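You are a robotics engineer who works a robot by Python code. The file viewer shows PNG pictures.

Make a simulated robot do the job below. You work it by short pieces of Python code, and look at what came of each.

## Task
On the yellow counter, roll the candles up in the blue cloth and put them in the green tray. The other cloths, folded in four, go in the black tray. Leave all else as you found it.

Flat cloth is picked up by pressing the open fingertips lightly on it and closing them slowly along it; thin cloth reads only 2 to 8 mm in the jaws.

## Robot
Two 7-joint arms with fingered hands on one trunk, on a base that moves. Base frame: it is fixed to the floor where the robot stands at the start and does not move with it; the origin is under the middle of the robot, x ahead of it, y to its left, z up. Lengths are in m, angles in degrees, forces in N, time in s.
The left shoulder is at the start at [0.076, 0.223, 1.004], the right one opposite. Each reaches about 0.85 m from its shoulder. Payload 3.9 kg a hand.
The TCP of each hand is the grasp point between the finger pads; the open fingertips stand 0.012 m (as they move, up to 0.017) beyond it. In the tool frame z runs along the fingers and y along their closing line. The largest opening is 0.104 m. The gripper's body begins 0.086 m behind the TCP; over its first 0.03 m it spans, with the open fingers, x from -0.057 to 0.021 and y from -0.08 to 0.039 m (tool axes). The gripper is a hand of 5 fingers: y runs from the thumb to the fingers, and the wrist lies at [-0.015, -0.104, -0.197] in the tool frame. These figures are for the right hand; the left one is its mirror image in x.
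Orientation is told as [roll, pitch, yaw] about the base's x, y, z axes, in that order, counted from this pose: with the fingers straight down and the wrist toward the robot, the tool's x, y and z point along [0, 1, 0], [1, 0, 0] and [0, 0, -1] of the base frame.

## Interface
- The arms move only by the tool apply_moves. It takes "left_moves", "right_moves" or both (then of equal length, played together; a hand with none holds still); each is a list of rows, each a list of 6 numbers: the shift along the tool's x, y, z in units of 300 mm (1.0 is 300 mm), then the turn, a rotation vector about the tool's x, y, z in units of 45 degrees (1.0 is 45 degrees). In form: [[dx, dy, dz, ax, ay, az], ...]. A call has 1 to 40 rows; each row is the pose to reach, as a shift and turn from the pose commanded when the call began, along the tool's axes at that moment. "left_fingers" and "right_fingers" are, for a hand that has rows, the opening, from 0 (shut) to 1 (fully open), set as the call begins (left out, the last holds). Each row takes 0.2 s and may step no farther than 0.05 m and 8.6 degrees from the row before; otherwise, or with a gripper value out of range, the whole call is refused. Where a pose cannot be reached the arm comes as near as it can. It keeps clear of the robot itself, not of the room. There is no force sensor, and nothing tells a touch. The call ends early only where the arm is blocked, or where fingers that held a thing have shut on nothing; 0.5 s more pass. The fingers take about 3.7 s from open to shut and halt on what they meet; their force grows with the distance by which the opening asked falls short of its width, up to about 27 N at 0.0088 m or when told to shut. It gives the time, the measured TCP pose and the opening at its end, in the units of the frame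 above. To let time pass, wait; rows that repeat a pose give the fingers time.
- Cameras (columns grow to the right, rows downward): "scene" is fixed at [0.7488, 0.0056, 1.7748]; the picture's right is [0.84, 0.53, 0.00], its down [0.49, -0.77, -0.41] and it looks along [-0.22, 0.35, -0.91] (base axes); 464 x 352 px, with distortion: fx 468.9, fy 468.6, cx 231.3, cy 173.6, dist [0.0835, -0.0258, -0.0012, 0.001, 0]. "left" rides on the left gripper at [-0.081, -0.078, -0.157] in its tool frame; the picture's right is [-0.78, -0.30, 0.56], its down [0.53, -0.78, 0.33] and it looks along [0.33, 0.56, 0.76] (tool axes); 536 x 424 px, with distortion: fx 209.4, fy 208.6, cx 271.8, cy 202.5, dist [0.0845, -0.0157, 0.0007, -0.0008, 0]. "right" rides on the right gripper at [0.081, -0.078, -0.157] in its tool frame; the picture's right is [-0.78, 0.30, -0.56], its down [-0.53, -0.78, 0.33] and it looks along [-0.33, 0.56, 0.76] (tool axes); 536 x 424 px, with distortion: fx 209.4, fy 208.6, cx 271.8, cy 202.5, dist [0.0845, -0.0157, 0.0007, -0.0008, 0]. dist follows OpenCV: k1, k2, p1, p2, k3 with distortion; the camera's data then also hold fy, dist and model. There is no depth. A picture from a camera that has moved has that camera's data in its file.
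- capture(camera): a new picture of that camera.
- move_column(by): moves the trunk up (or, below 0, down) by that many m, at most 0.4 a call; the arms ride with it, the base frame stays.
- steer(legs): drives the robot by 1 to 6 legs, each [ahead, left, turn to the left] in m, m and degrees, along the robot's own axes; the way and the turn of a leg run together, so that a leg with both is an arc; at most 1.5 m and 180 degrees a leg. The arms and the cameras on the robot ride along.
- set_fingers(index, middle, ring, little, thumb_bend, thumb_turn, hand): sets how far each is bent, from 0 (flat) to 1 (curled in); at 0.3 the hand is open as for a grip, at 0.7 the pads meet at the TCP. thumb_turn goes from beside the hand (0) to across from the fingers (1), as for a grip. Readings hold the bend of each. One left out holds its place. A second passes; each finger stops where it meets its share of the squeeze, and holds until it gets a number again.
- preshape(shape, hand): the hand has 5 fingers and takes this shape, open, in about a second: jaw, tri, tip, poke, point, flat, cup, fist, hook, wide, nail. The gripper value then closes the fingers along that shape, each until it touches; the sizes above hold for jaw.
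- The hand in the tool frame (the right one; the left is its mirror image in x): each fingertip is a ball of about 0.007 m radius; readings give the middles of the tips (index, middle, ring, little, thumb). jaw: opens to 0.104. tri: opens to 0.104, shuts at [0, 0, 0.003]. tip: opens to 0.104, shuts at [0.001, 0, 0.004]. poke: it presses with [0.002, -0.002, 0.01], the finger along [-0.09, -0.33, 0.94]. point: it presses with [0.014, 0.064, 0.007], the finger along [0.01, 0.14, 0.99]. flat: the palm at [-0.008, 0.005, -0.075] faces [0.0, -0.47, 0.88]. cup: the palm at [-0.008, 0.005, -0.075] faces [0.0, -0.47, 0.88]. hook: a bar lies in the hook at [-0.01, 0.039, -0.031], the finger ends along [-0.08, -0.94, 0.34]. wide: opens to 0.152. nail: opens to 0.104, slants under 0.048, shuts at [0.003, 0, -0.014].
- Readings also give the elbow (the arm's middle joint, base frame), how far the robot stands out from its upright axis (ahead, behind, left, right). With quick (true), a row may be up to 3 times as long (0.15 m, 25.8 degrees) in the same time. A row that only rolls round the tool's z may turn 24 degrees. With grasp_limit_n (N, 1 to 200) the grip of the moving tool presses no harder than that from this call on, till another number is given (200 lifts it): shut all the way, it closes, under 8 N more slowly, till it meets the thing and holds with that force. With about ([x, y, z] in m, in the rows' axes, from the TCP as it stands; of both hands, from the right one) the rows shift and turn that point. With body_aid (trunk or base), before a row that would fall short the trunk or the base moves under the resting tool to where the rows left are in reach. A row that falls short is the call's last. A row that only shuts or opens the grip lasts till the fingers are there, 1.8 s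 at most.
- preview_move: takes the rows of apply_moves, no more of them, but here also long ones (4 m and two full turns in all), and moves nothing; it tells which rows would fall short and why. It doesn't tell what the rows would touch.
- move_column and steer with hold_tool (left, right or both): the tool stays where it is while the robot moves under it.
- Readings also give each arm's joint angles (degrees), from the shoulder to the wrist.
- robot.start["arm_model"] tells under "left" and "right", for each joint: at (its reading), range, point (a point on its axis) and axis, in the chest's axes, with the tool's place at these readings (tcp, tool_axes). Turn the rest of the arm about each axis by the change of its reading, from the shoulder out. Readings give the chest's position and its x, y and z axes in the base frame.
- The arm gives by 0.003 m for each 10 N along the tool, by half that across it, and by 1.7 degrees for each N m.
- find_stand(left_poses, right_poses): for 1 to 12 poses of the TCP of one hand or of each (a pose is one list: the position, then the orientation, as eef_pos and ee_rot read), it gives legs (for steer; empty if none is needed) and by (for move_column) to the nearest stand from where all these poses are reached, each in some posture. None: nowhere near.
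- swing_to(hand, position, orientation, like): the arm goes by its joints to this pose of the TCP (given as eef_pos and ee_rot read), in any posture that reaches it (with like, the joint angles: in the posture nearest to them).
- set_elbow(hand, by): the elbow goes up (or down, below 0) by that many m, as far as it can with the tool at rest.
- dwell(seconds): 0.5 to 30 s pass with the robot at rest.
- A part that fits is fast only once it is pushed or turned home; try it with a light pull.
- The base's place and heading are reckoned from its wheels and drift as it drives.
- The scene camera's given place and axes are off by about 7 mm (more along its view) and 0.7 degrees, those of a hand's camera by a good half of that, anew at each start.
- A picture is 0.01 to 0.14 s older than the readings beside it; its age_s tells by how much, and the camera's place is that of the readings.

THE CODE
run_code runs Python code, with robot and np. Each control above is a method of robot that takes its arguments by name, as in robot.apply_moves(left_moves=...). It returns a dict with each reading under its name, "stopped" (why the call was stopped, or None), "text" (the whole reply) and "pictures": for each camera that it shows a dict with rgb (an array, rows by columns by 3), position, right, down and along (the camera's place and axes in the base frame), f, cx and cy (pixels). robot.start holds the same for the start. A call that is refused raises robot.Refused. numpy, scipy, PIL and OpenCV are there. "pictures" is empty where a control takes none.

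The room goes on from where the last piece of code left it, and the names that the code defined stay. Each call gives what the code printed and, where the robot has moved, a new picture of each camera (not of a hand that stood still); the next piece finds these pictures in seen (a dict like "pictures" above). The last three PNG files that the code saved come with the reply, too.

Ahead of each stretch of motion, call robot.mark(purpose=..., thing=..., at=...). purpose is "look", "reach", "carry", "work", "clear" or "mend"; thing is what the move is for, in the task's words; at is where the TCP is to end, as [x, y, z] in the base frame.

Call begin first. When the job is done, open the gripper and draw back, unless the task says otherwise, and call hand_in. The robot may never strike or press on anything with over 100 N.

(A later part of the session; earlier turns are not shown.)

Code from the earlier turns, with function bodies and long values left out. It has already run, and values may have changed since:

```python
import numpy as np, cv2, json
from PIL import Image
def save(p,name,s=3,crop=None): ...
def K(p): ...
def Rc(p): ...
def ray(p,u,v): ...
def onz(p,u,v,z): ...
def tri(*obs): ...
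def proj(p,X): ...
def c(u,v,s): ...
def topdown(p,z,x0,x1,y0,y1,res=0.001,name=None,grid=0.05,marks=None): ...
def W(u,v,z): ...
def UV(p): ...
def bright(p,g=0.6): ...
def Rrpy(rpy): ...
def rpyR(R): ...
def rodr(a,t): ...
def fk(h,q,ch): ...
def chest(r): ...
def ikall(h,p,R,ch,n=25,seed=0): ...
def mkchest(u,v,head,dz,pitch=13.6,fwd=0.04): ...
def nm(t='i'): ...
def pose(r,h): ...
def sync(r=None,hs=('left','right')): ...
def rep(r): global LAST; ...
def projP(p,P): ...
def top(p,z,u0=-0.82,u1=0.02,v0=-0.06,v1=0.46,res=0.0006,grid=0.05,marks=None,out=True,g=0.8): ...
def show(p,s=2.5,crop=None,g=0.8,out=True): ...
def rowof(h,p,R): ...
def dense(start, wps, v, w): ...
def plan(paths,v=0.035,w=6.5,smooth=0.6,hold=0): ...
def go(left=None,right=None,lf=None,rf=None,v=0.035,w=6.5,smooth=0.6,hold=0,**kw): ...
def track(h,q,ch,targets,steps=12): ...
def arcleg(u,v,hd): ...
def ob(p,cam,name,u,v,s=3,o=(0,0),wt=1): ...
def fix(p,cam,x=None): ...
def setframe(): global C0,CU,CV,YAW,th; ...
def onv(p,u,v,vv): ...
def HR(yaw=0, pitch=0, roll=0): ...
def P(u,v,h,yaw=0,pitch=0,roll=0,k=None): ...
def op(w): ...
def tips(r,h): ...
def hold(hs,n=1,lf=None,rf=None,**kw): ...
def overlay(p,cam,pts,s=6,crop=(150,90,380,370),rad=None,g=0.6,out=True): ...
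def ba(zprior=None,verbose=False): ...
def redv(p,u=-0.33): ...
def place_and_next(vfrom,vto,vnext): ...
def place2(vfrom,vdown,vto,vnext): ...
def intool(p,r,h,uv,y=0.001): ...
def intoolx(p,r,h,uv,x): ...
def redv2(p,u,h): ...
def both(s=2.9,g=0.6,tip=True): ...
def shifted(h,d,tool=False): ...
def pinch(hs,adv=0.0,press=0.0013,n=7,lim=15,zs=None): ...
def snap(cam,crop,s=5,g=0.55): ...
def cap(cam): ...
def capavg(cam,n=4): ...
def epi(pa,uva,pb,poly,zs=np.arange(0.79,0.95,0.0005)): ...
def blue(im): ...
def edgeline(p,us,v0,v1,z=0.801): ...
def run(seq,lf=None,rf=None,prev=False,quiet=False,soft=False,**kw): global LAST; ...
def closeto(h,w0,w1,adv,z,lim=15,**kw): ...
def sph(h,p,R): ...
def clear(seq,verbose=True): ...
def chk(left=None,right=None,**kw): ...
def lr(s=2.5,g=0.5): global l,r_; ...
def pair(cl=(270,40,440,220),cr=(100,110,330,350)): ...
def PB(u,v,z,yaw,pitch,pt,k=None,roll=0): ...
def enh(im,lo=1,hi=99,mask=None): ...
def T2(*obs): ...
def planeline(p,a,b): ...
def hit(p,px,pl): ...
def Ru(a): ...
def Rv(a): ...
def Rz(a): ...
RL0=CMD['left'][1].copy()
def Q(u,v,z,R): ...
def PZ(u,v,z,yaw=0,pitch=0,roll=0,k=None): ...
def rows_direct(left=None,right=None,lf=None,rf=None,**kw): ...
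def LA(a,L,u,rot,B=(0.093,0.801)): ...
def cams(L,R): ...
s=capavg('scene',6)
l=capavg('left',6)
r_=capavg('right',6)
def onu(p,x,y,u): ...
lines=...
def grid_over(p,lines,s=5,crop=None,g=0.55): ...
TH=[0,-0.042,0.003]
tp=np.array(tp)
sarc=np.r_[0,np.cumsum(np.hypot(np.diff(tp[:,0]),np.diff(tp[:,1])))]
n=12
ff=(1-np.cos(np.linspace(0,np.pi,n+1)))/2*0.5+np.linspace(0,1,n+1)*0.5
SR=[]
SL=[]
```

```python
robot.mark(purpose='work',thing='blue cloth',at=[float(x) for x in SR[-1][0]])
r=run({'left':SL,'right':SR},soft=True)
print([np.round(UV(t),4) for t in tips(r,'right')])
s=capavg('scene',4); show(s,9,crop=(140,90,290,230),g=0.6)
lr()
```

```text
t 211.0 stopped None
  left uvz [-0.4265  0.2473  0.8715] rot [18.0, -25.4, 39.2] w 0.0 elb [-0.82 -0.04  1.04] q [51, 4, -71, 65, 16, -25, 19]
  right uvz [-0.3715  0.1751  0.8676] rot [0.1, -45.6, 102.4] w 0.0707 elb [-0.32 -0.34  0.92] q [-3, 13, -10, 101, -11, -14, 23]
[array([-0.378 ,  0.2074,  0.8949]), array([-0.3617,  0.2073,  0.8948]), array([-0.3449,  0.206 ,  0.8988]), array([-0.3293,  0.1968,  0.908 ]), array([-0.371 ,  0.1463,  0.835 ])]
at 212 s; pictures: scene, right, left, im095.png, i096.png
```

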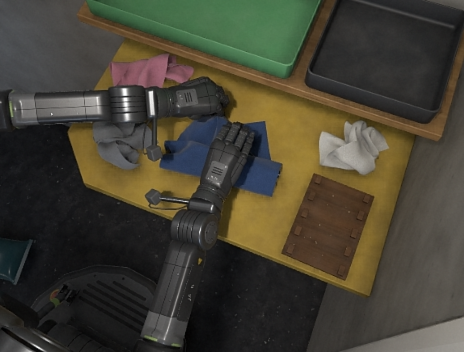

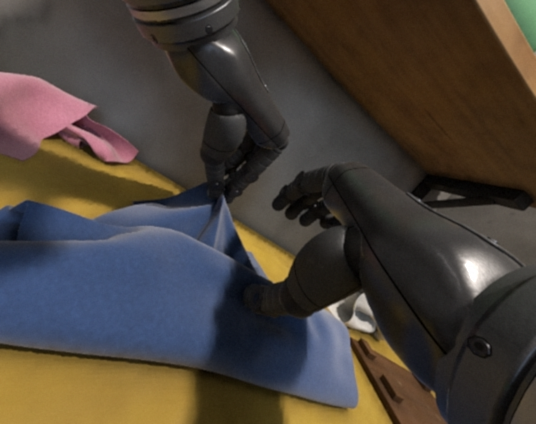

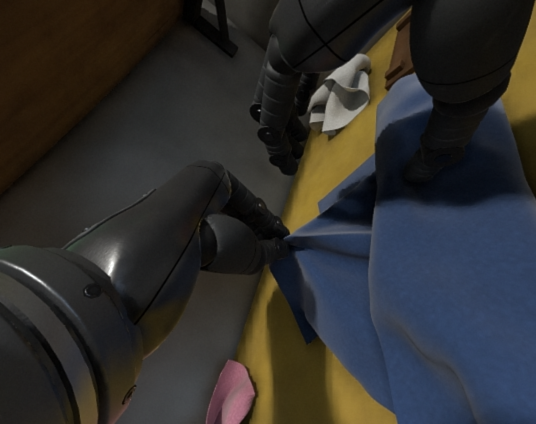

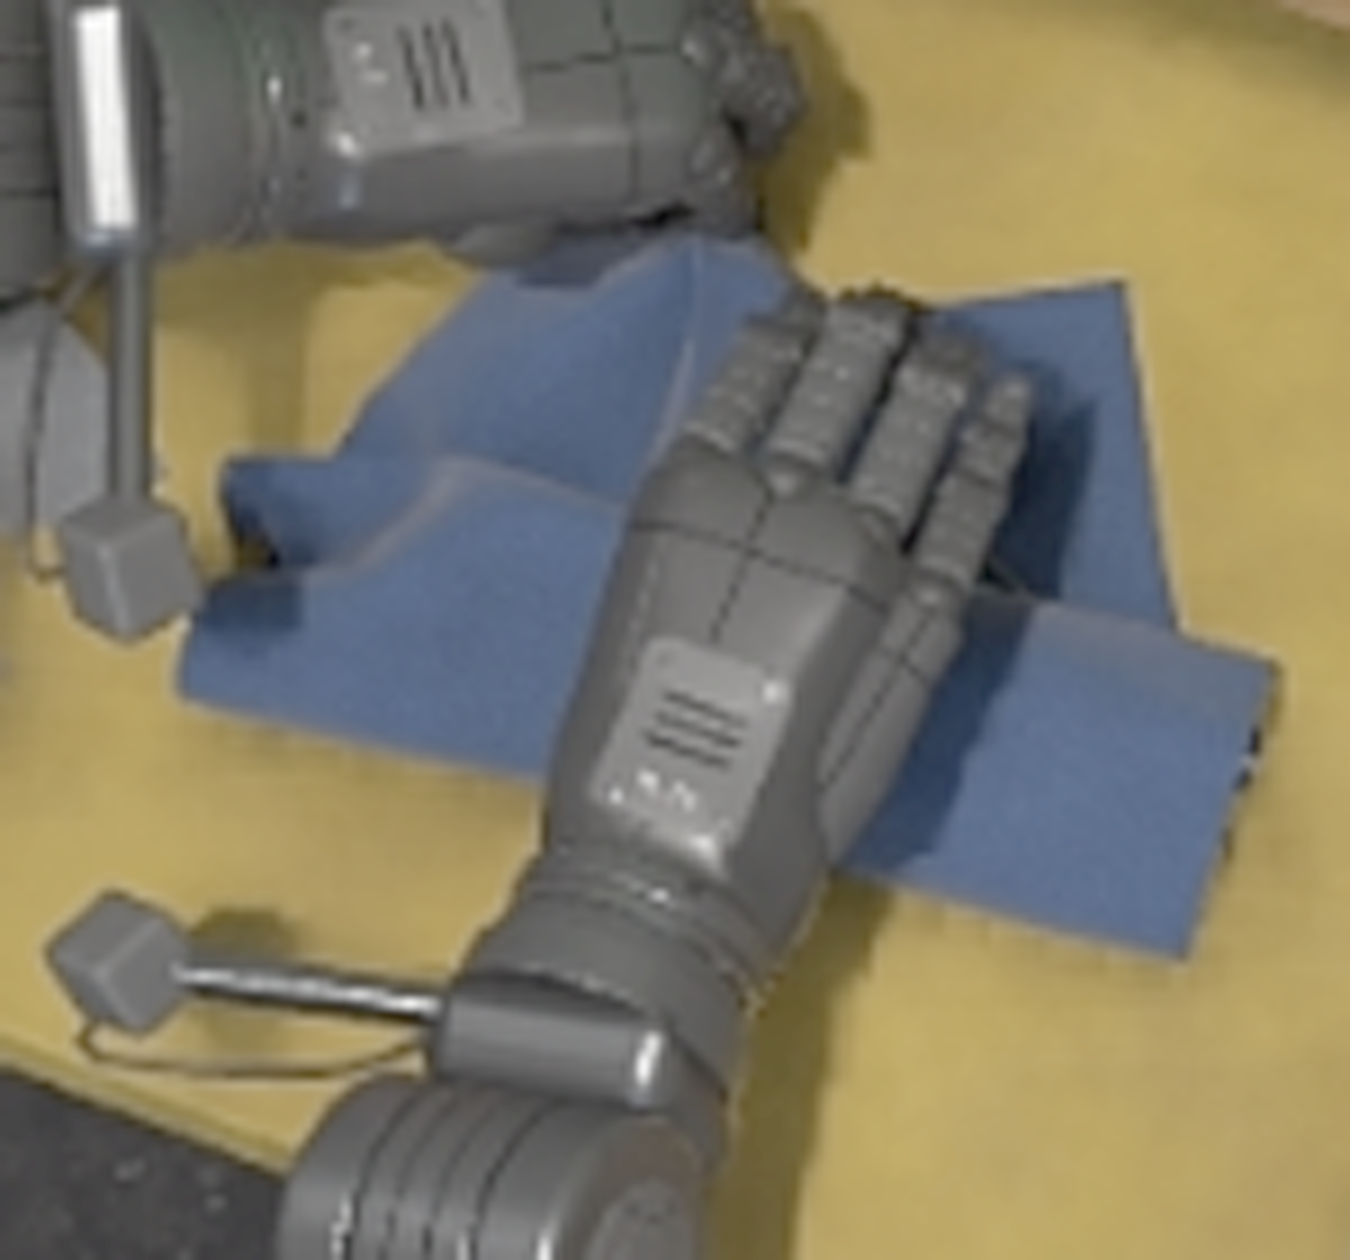

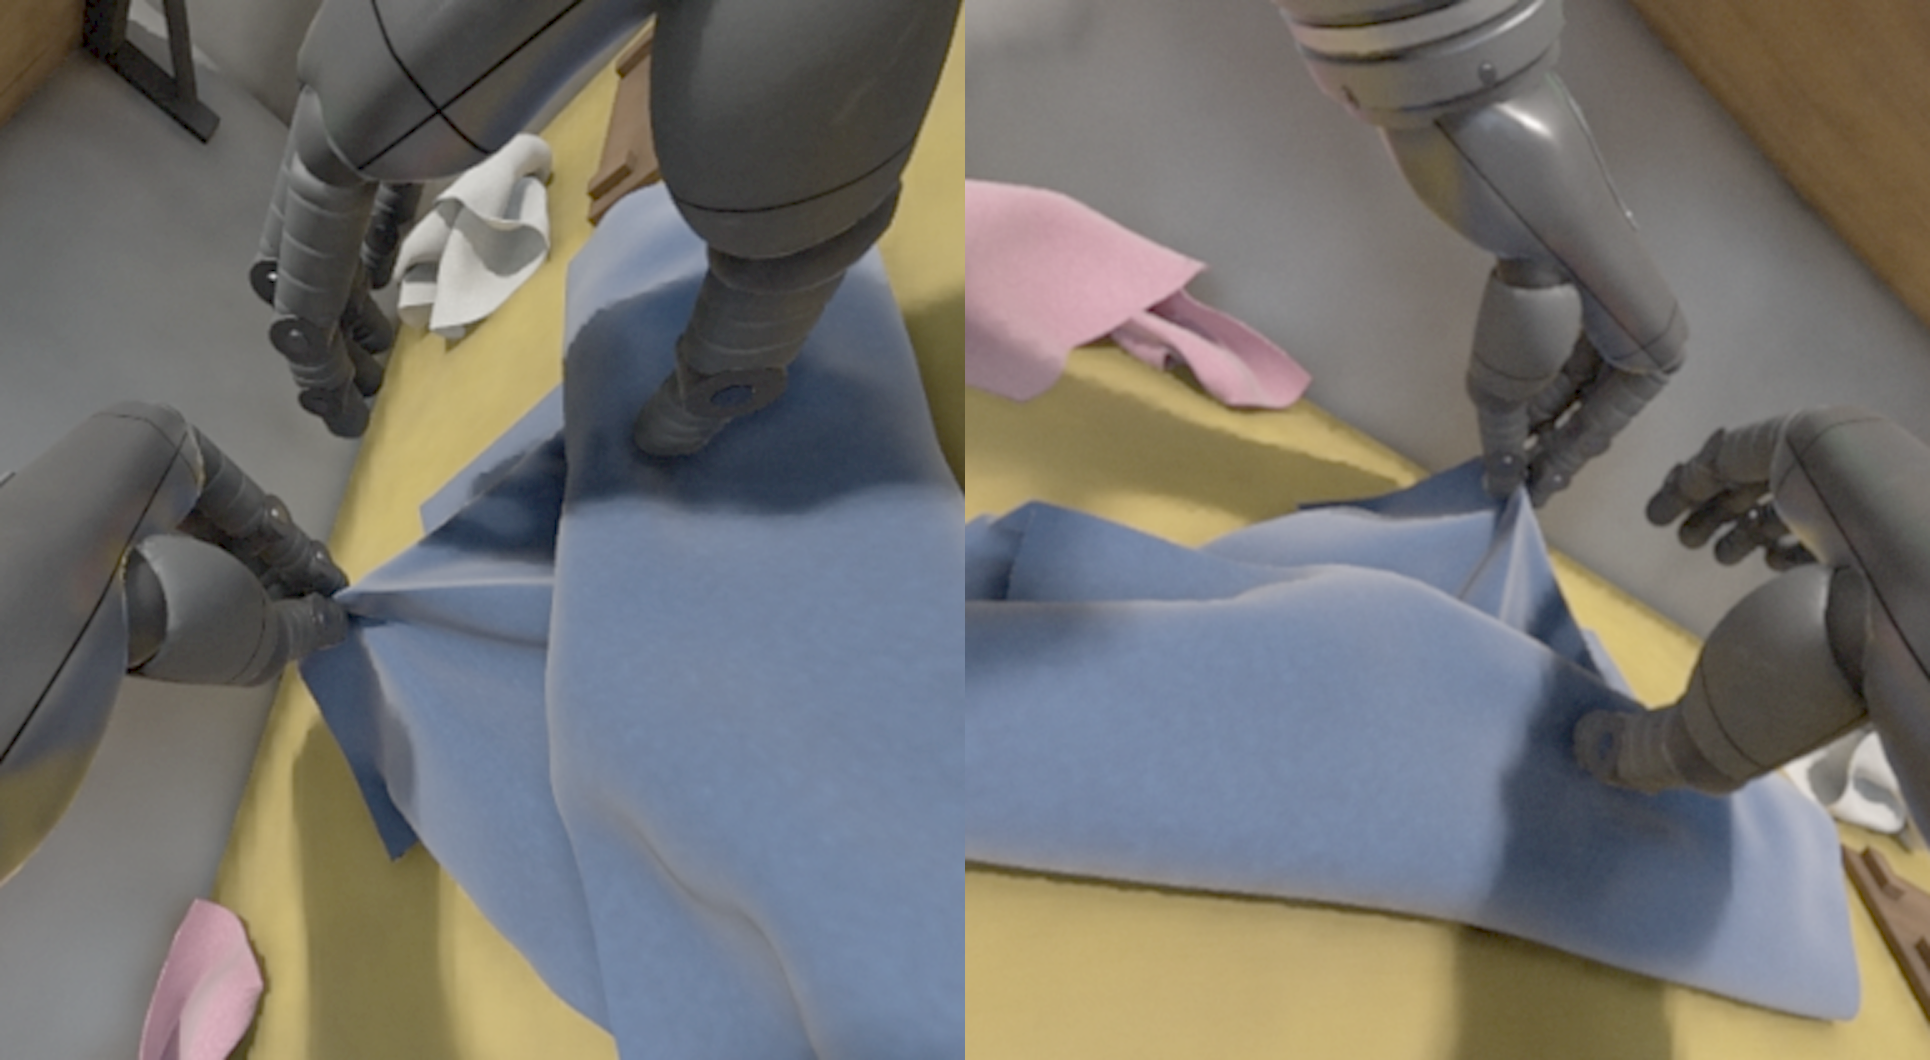

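```python
s=capavg('scene',6); l=capavg('left',6); r_=capavg('right',6)
top(s,0.82,u0=-0.56,u1=-0.2,v0=0.05,v1=0.31,res=0.00025,grid=0.02,g=0.6)
top(l,0.82,u0=-0.56,u1=-0.2,v0=0.05,v1=0.31,res=0.00025,grid=0.02,g=0.6)
print(UV(r_['position']),UV(l['position']))
lines=[([(u_,0.16,z_) for u_ in np.linspace(-0.48,-0.34,8)],(255,0,0),'v.16 z%.3f'%z_) for z_ in (0.825,0.835,0.845)]+[([(u_,v_,0.803) for u_ in np.linspace(-0.45,-0.3,8)],(0,160,0),'v%.2f'%v_) for v_ in (0.10,0.11,0.12)]
_=grid_over(r_,lines,5,(0,160,380,424))
```

```text
[-0.4525  0.008   0.9216] [-0.4796  0.0779  0.952 ]
at 212 s; pictures: top097.png, top098.png, i099.png
```

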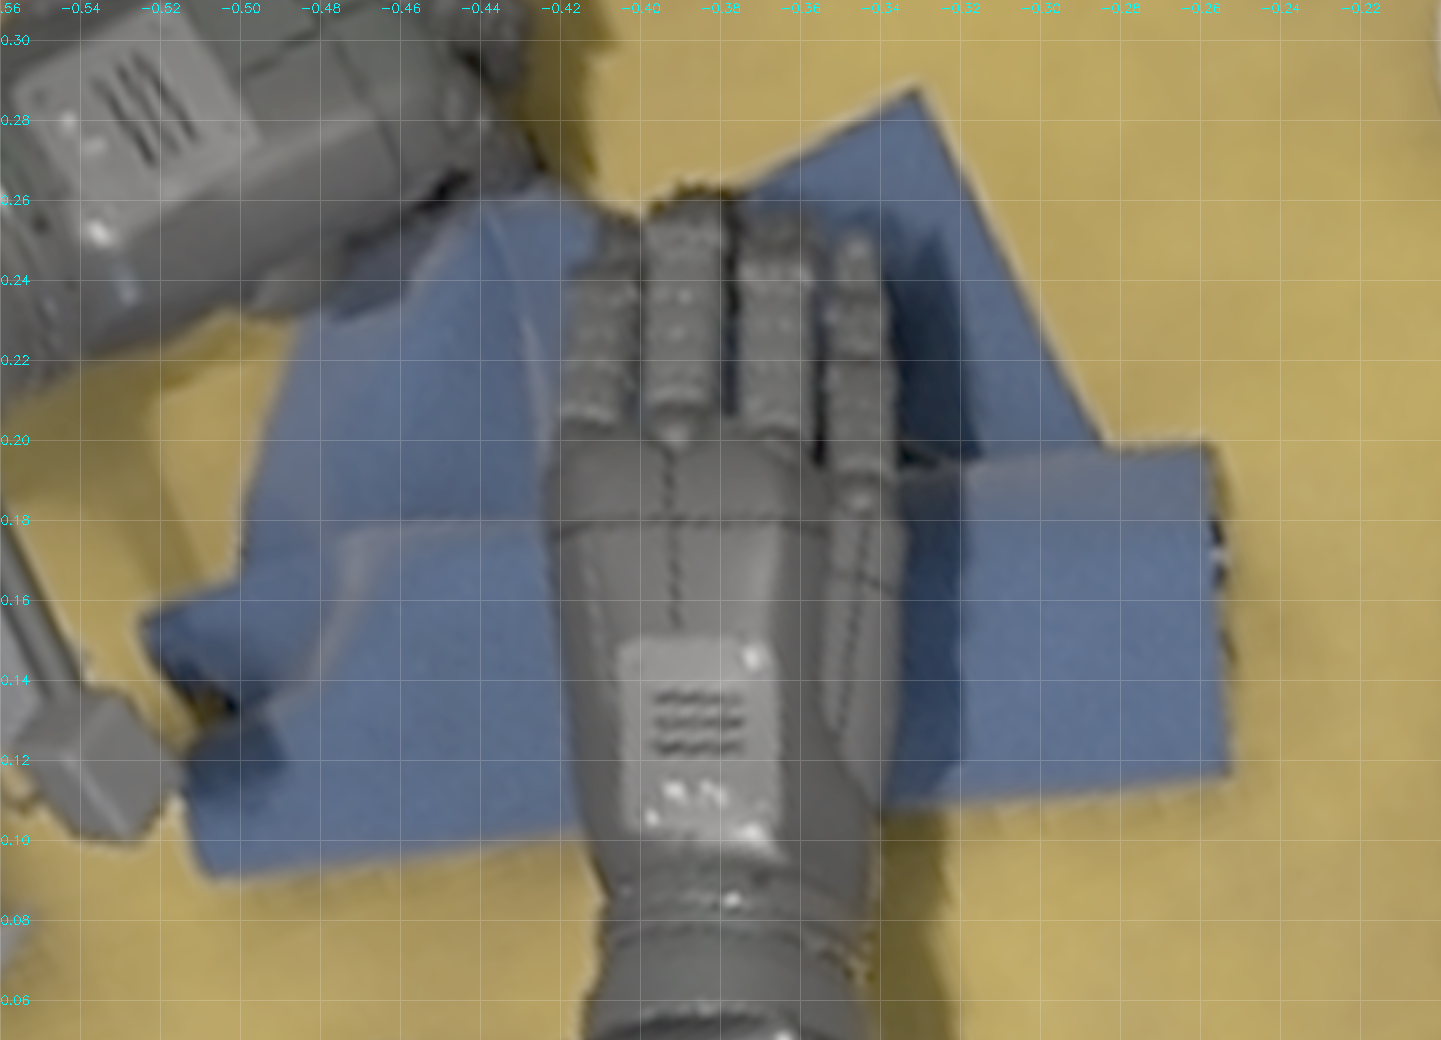

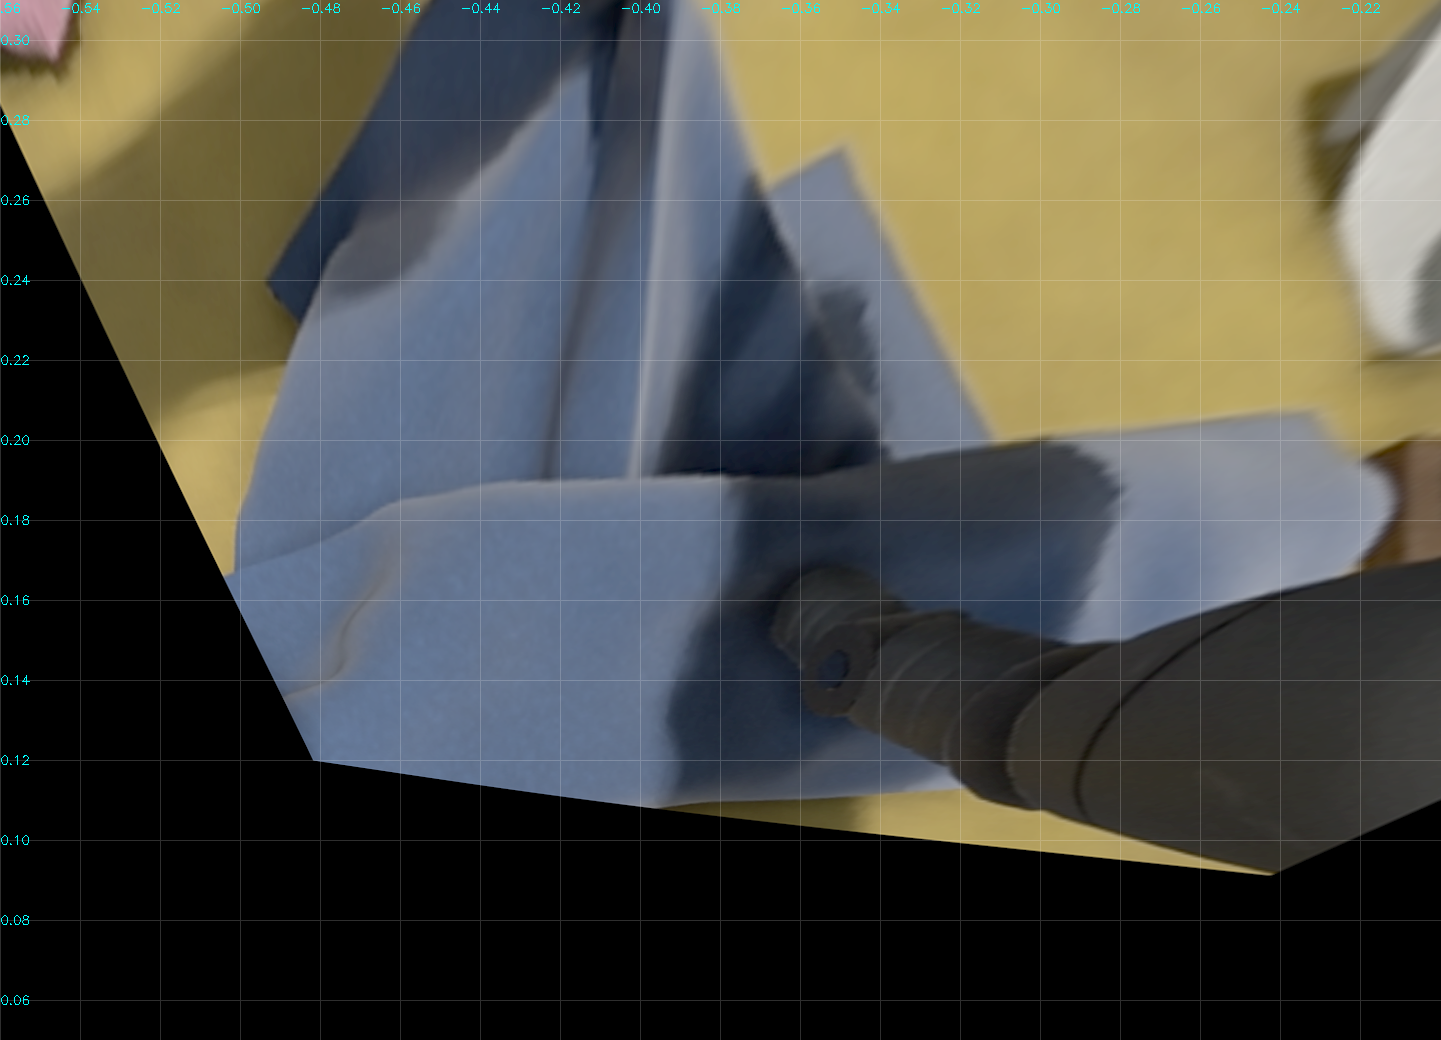

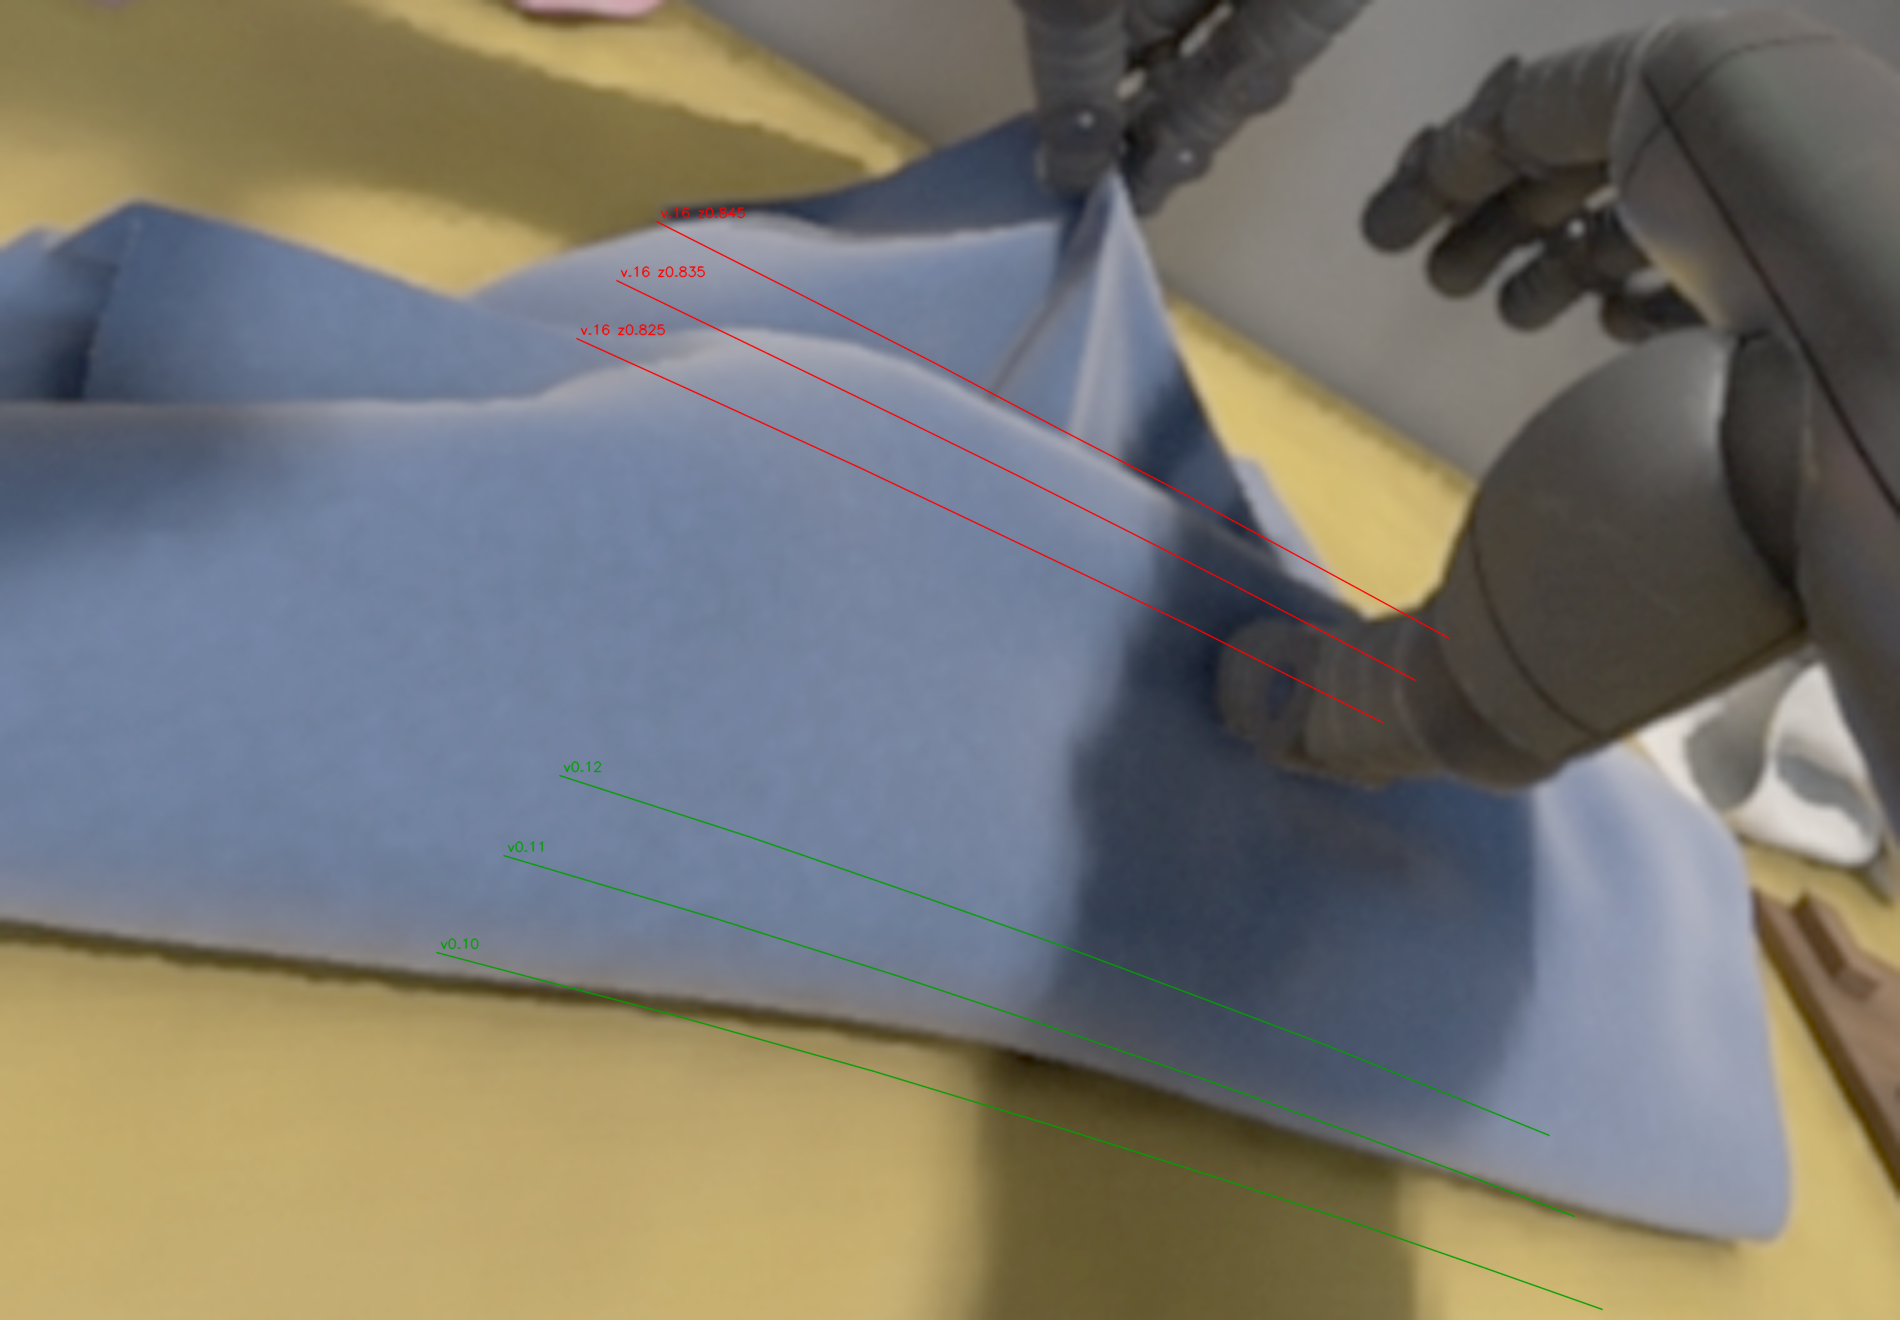

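```python
Ld=[Q(-0.425,0.258,0.85,Ru(22)@RL0),Q(-0.423,0.264,0.826,Ru(24)@RL0)]
chk(left=Ld)
Lo=[Q(-0.428,0.266,0.845,Ru(24)@RL0),Q(-0.46,0.262,0.885,Ru(20)@RL0),Q(-0.55,0.22,0.92,Ru(8)@Rz(10)@RL0)]
chk(left=Ld+Lo)
for x in Ld[-1:]:
    for pt in [(0,-0.02,0.003),(-0.006,0.02,0.004),(0.011,0.02,0.004),(0.028,0.02,0)]: print(np.round(UV(x[0]+x[1]@np.array(pt)),4))
```

```text
clear {('left', 'counter'): (0.025, 2, 9), 'hands': (0.03, 0, (5, 5))}
4 rows every row is in reach
left 
clear {('left', 'shelf'): (0.026, 6, 0), 'hands': (0.03, 0, (5, 5))}
9 rows every row is in reach
left 
[-0.4384  0.2578  0.8144]
[-0.4028  0.2693  0.8298]
[-0.4123  0.2822  0.8355]
[-0.4226  0.293   0.8446]
at 212 s; pictures: scene
```

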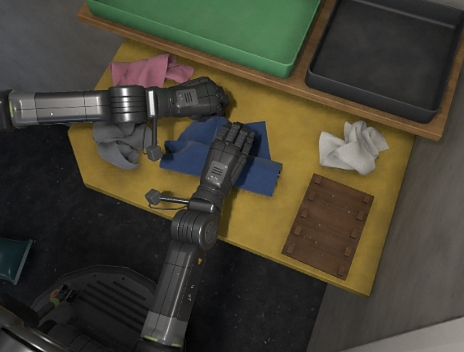

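```python
robot.mark(purpose='work',thing='blue cloth',at=[float(x) for x in Ld[-1][0]])
r=go(left=Ld,v=0.014,soft=True,quiet=True)
Lo=[Q(-0.426,0.265,0.835,Ru(24)@RL0),Q(-0.44,0.266,0.87,Ru(22)@RL0),Q(-0.52,0.235,0.905,Ru(10)@Rz(8)@RL0),PZ(-0.60,0.16,0.91,-40,12)]
robot.mark(purpose='clear',thing='blue cloth',at=[float(x) for x in Lo[-1][0]])
r=hold(['left'],3,lf=op(0.035),soft=True,quiet=True)
chk(left=Lo)
r=go(left=Lo,v=0.03,soft=True)
s=capavg('scene',4); top(s,0.81,u0=-0.56,u1=-0.2,v0=0.05,v1=0.31,res=0.00025,grid=0.02,g=0.6)
lr()
```

```text
clear {('left', 'shelf'): (0.029, 4, 0)}
10 rows every row is in reach
left 
t 217.9 stopped None
  left uvz [-0.6007  0.1603  0.9105] rot [0.1, -12.0, 61.5] w 0.0353 elb [-0.98 -0.07  1.05] q [46, 33, -64, 106, 29, -56, 35]
  right uvz [-0.3719  0.1756  0.8679] rot [0.0, -45.6, 102.5] w 0.0707 elb [-0.32 -0.34  0.92] q [-3, 13, -10, 101, -11, -14, 23]
at 218 s; pictures: scene, left, top100.png, i101.png
```

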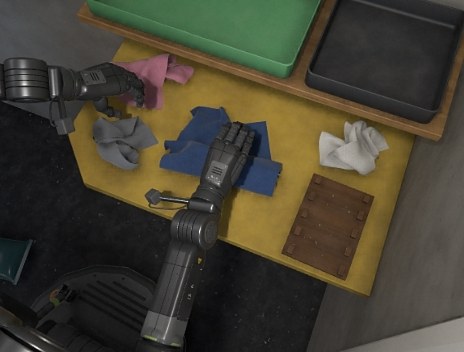

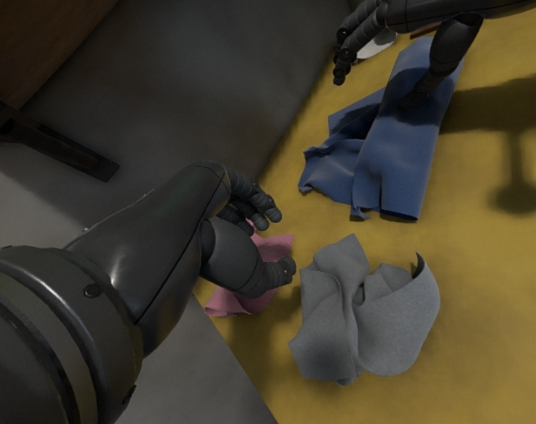

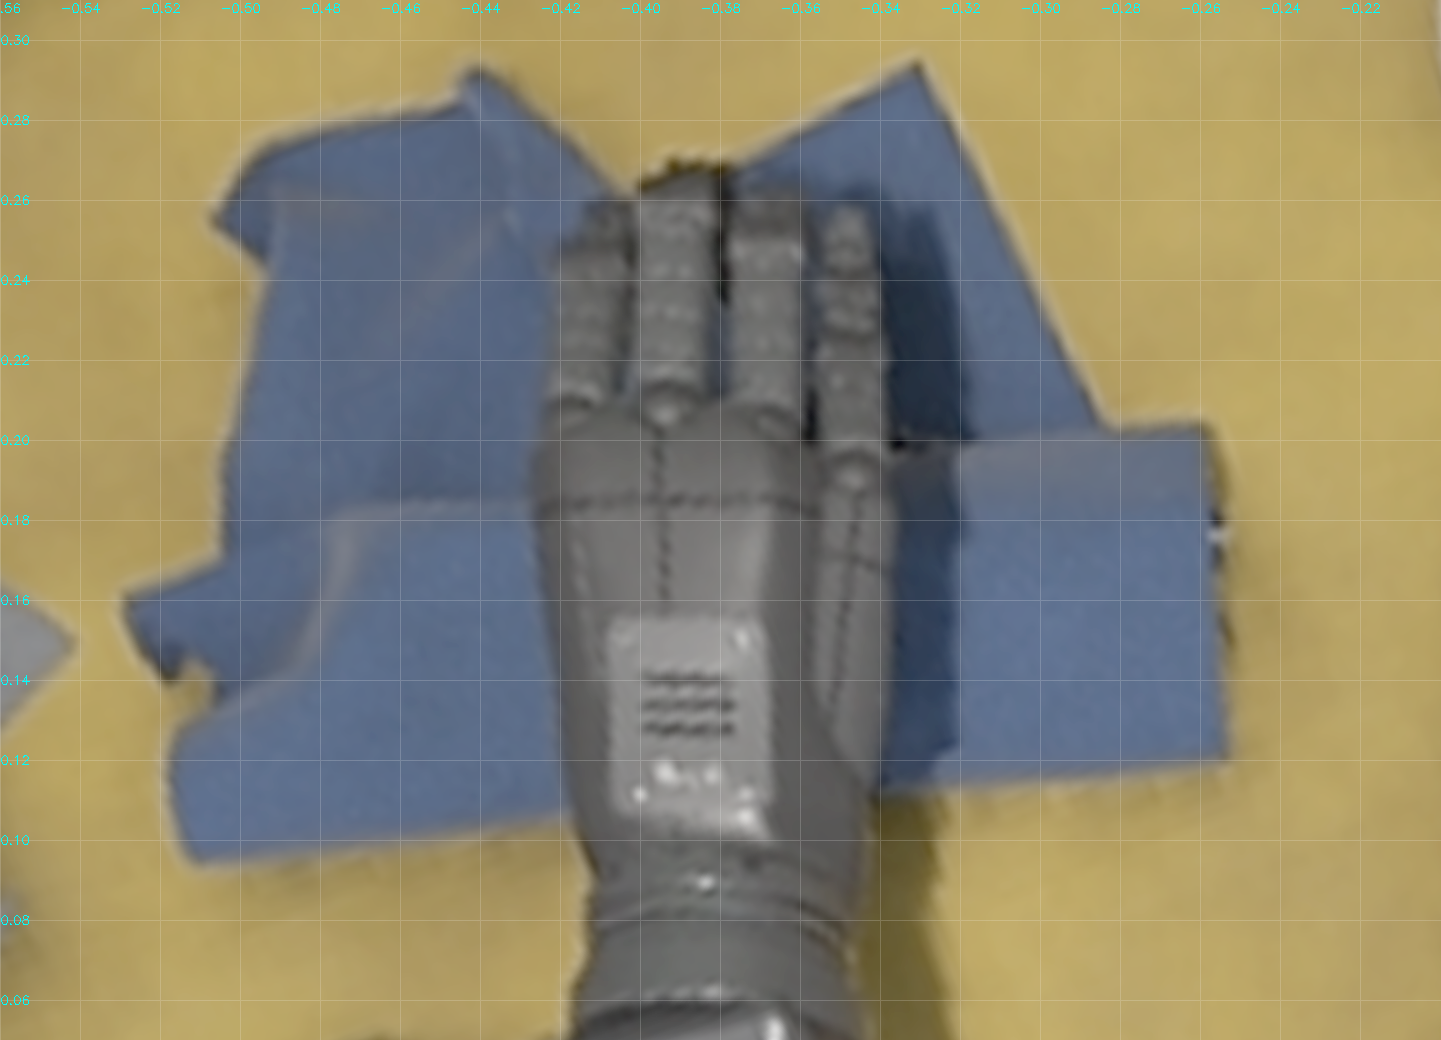

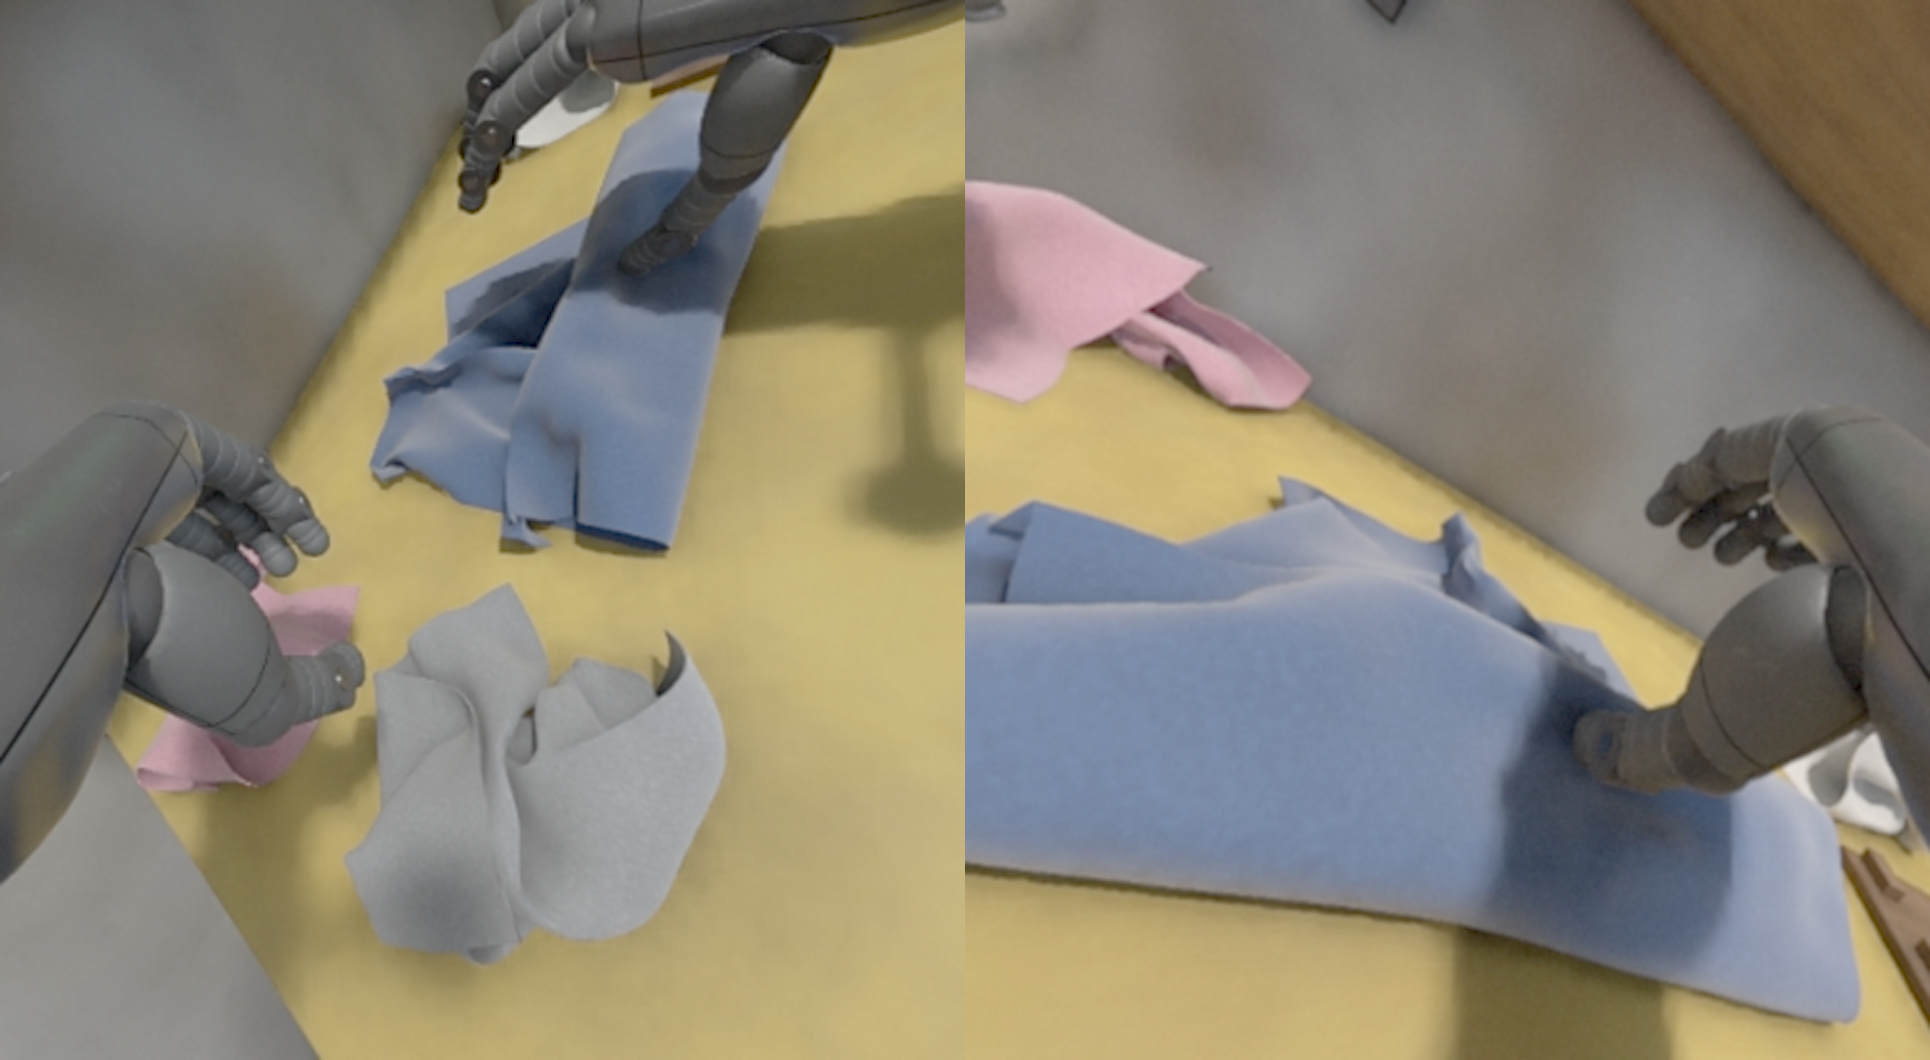

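```python
robot.mark(purpose='work',thing='blue cloth',at=[float(x) for x in W(-0.38,0.28,0.86)])
A=[PB(-0.3725,0.17,0.8345,2,44,TH),PB(-0.375,0.195,0.8325,3,42,TH)]
r=go(right=A,v=0.011,soft=True)
s=capavg('scene',4); top(s,0.82,u0=-0.56,u1=-0.2,v0=0.05,v1=0.31,res=0.00025,grid=0.02,g=0.6)
lr()
```

```text
t 219.6 stopped None
  left uvz [-0.6003  0.1602  0.91  ] rot [0.0, -12.0, 61.5] w 0.0353 elb [-0.98 -0.07  1.05] q [46, 33, -64, 106, 29, -56, 35]
  right uvz [-0.3781  0.2251  0.8628] rot [-0.2, -41.9, 104.6] w 0.0704 elb [-0.31 -0.28  0.93] q [8, 15, -15, 92, -6, -18, 23]
at 220 s; pictures: scene, right, top102.png, i103.png
```

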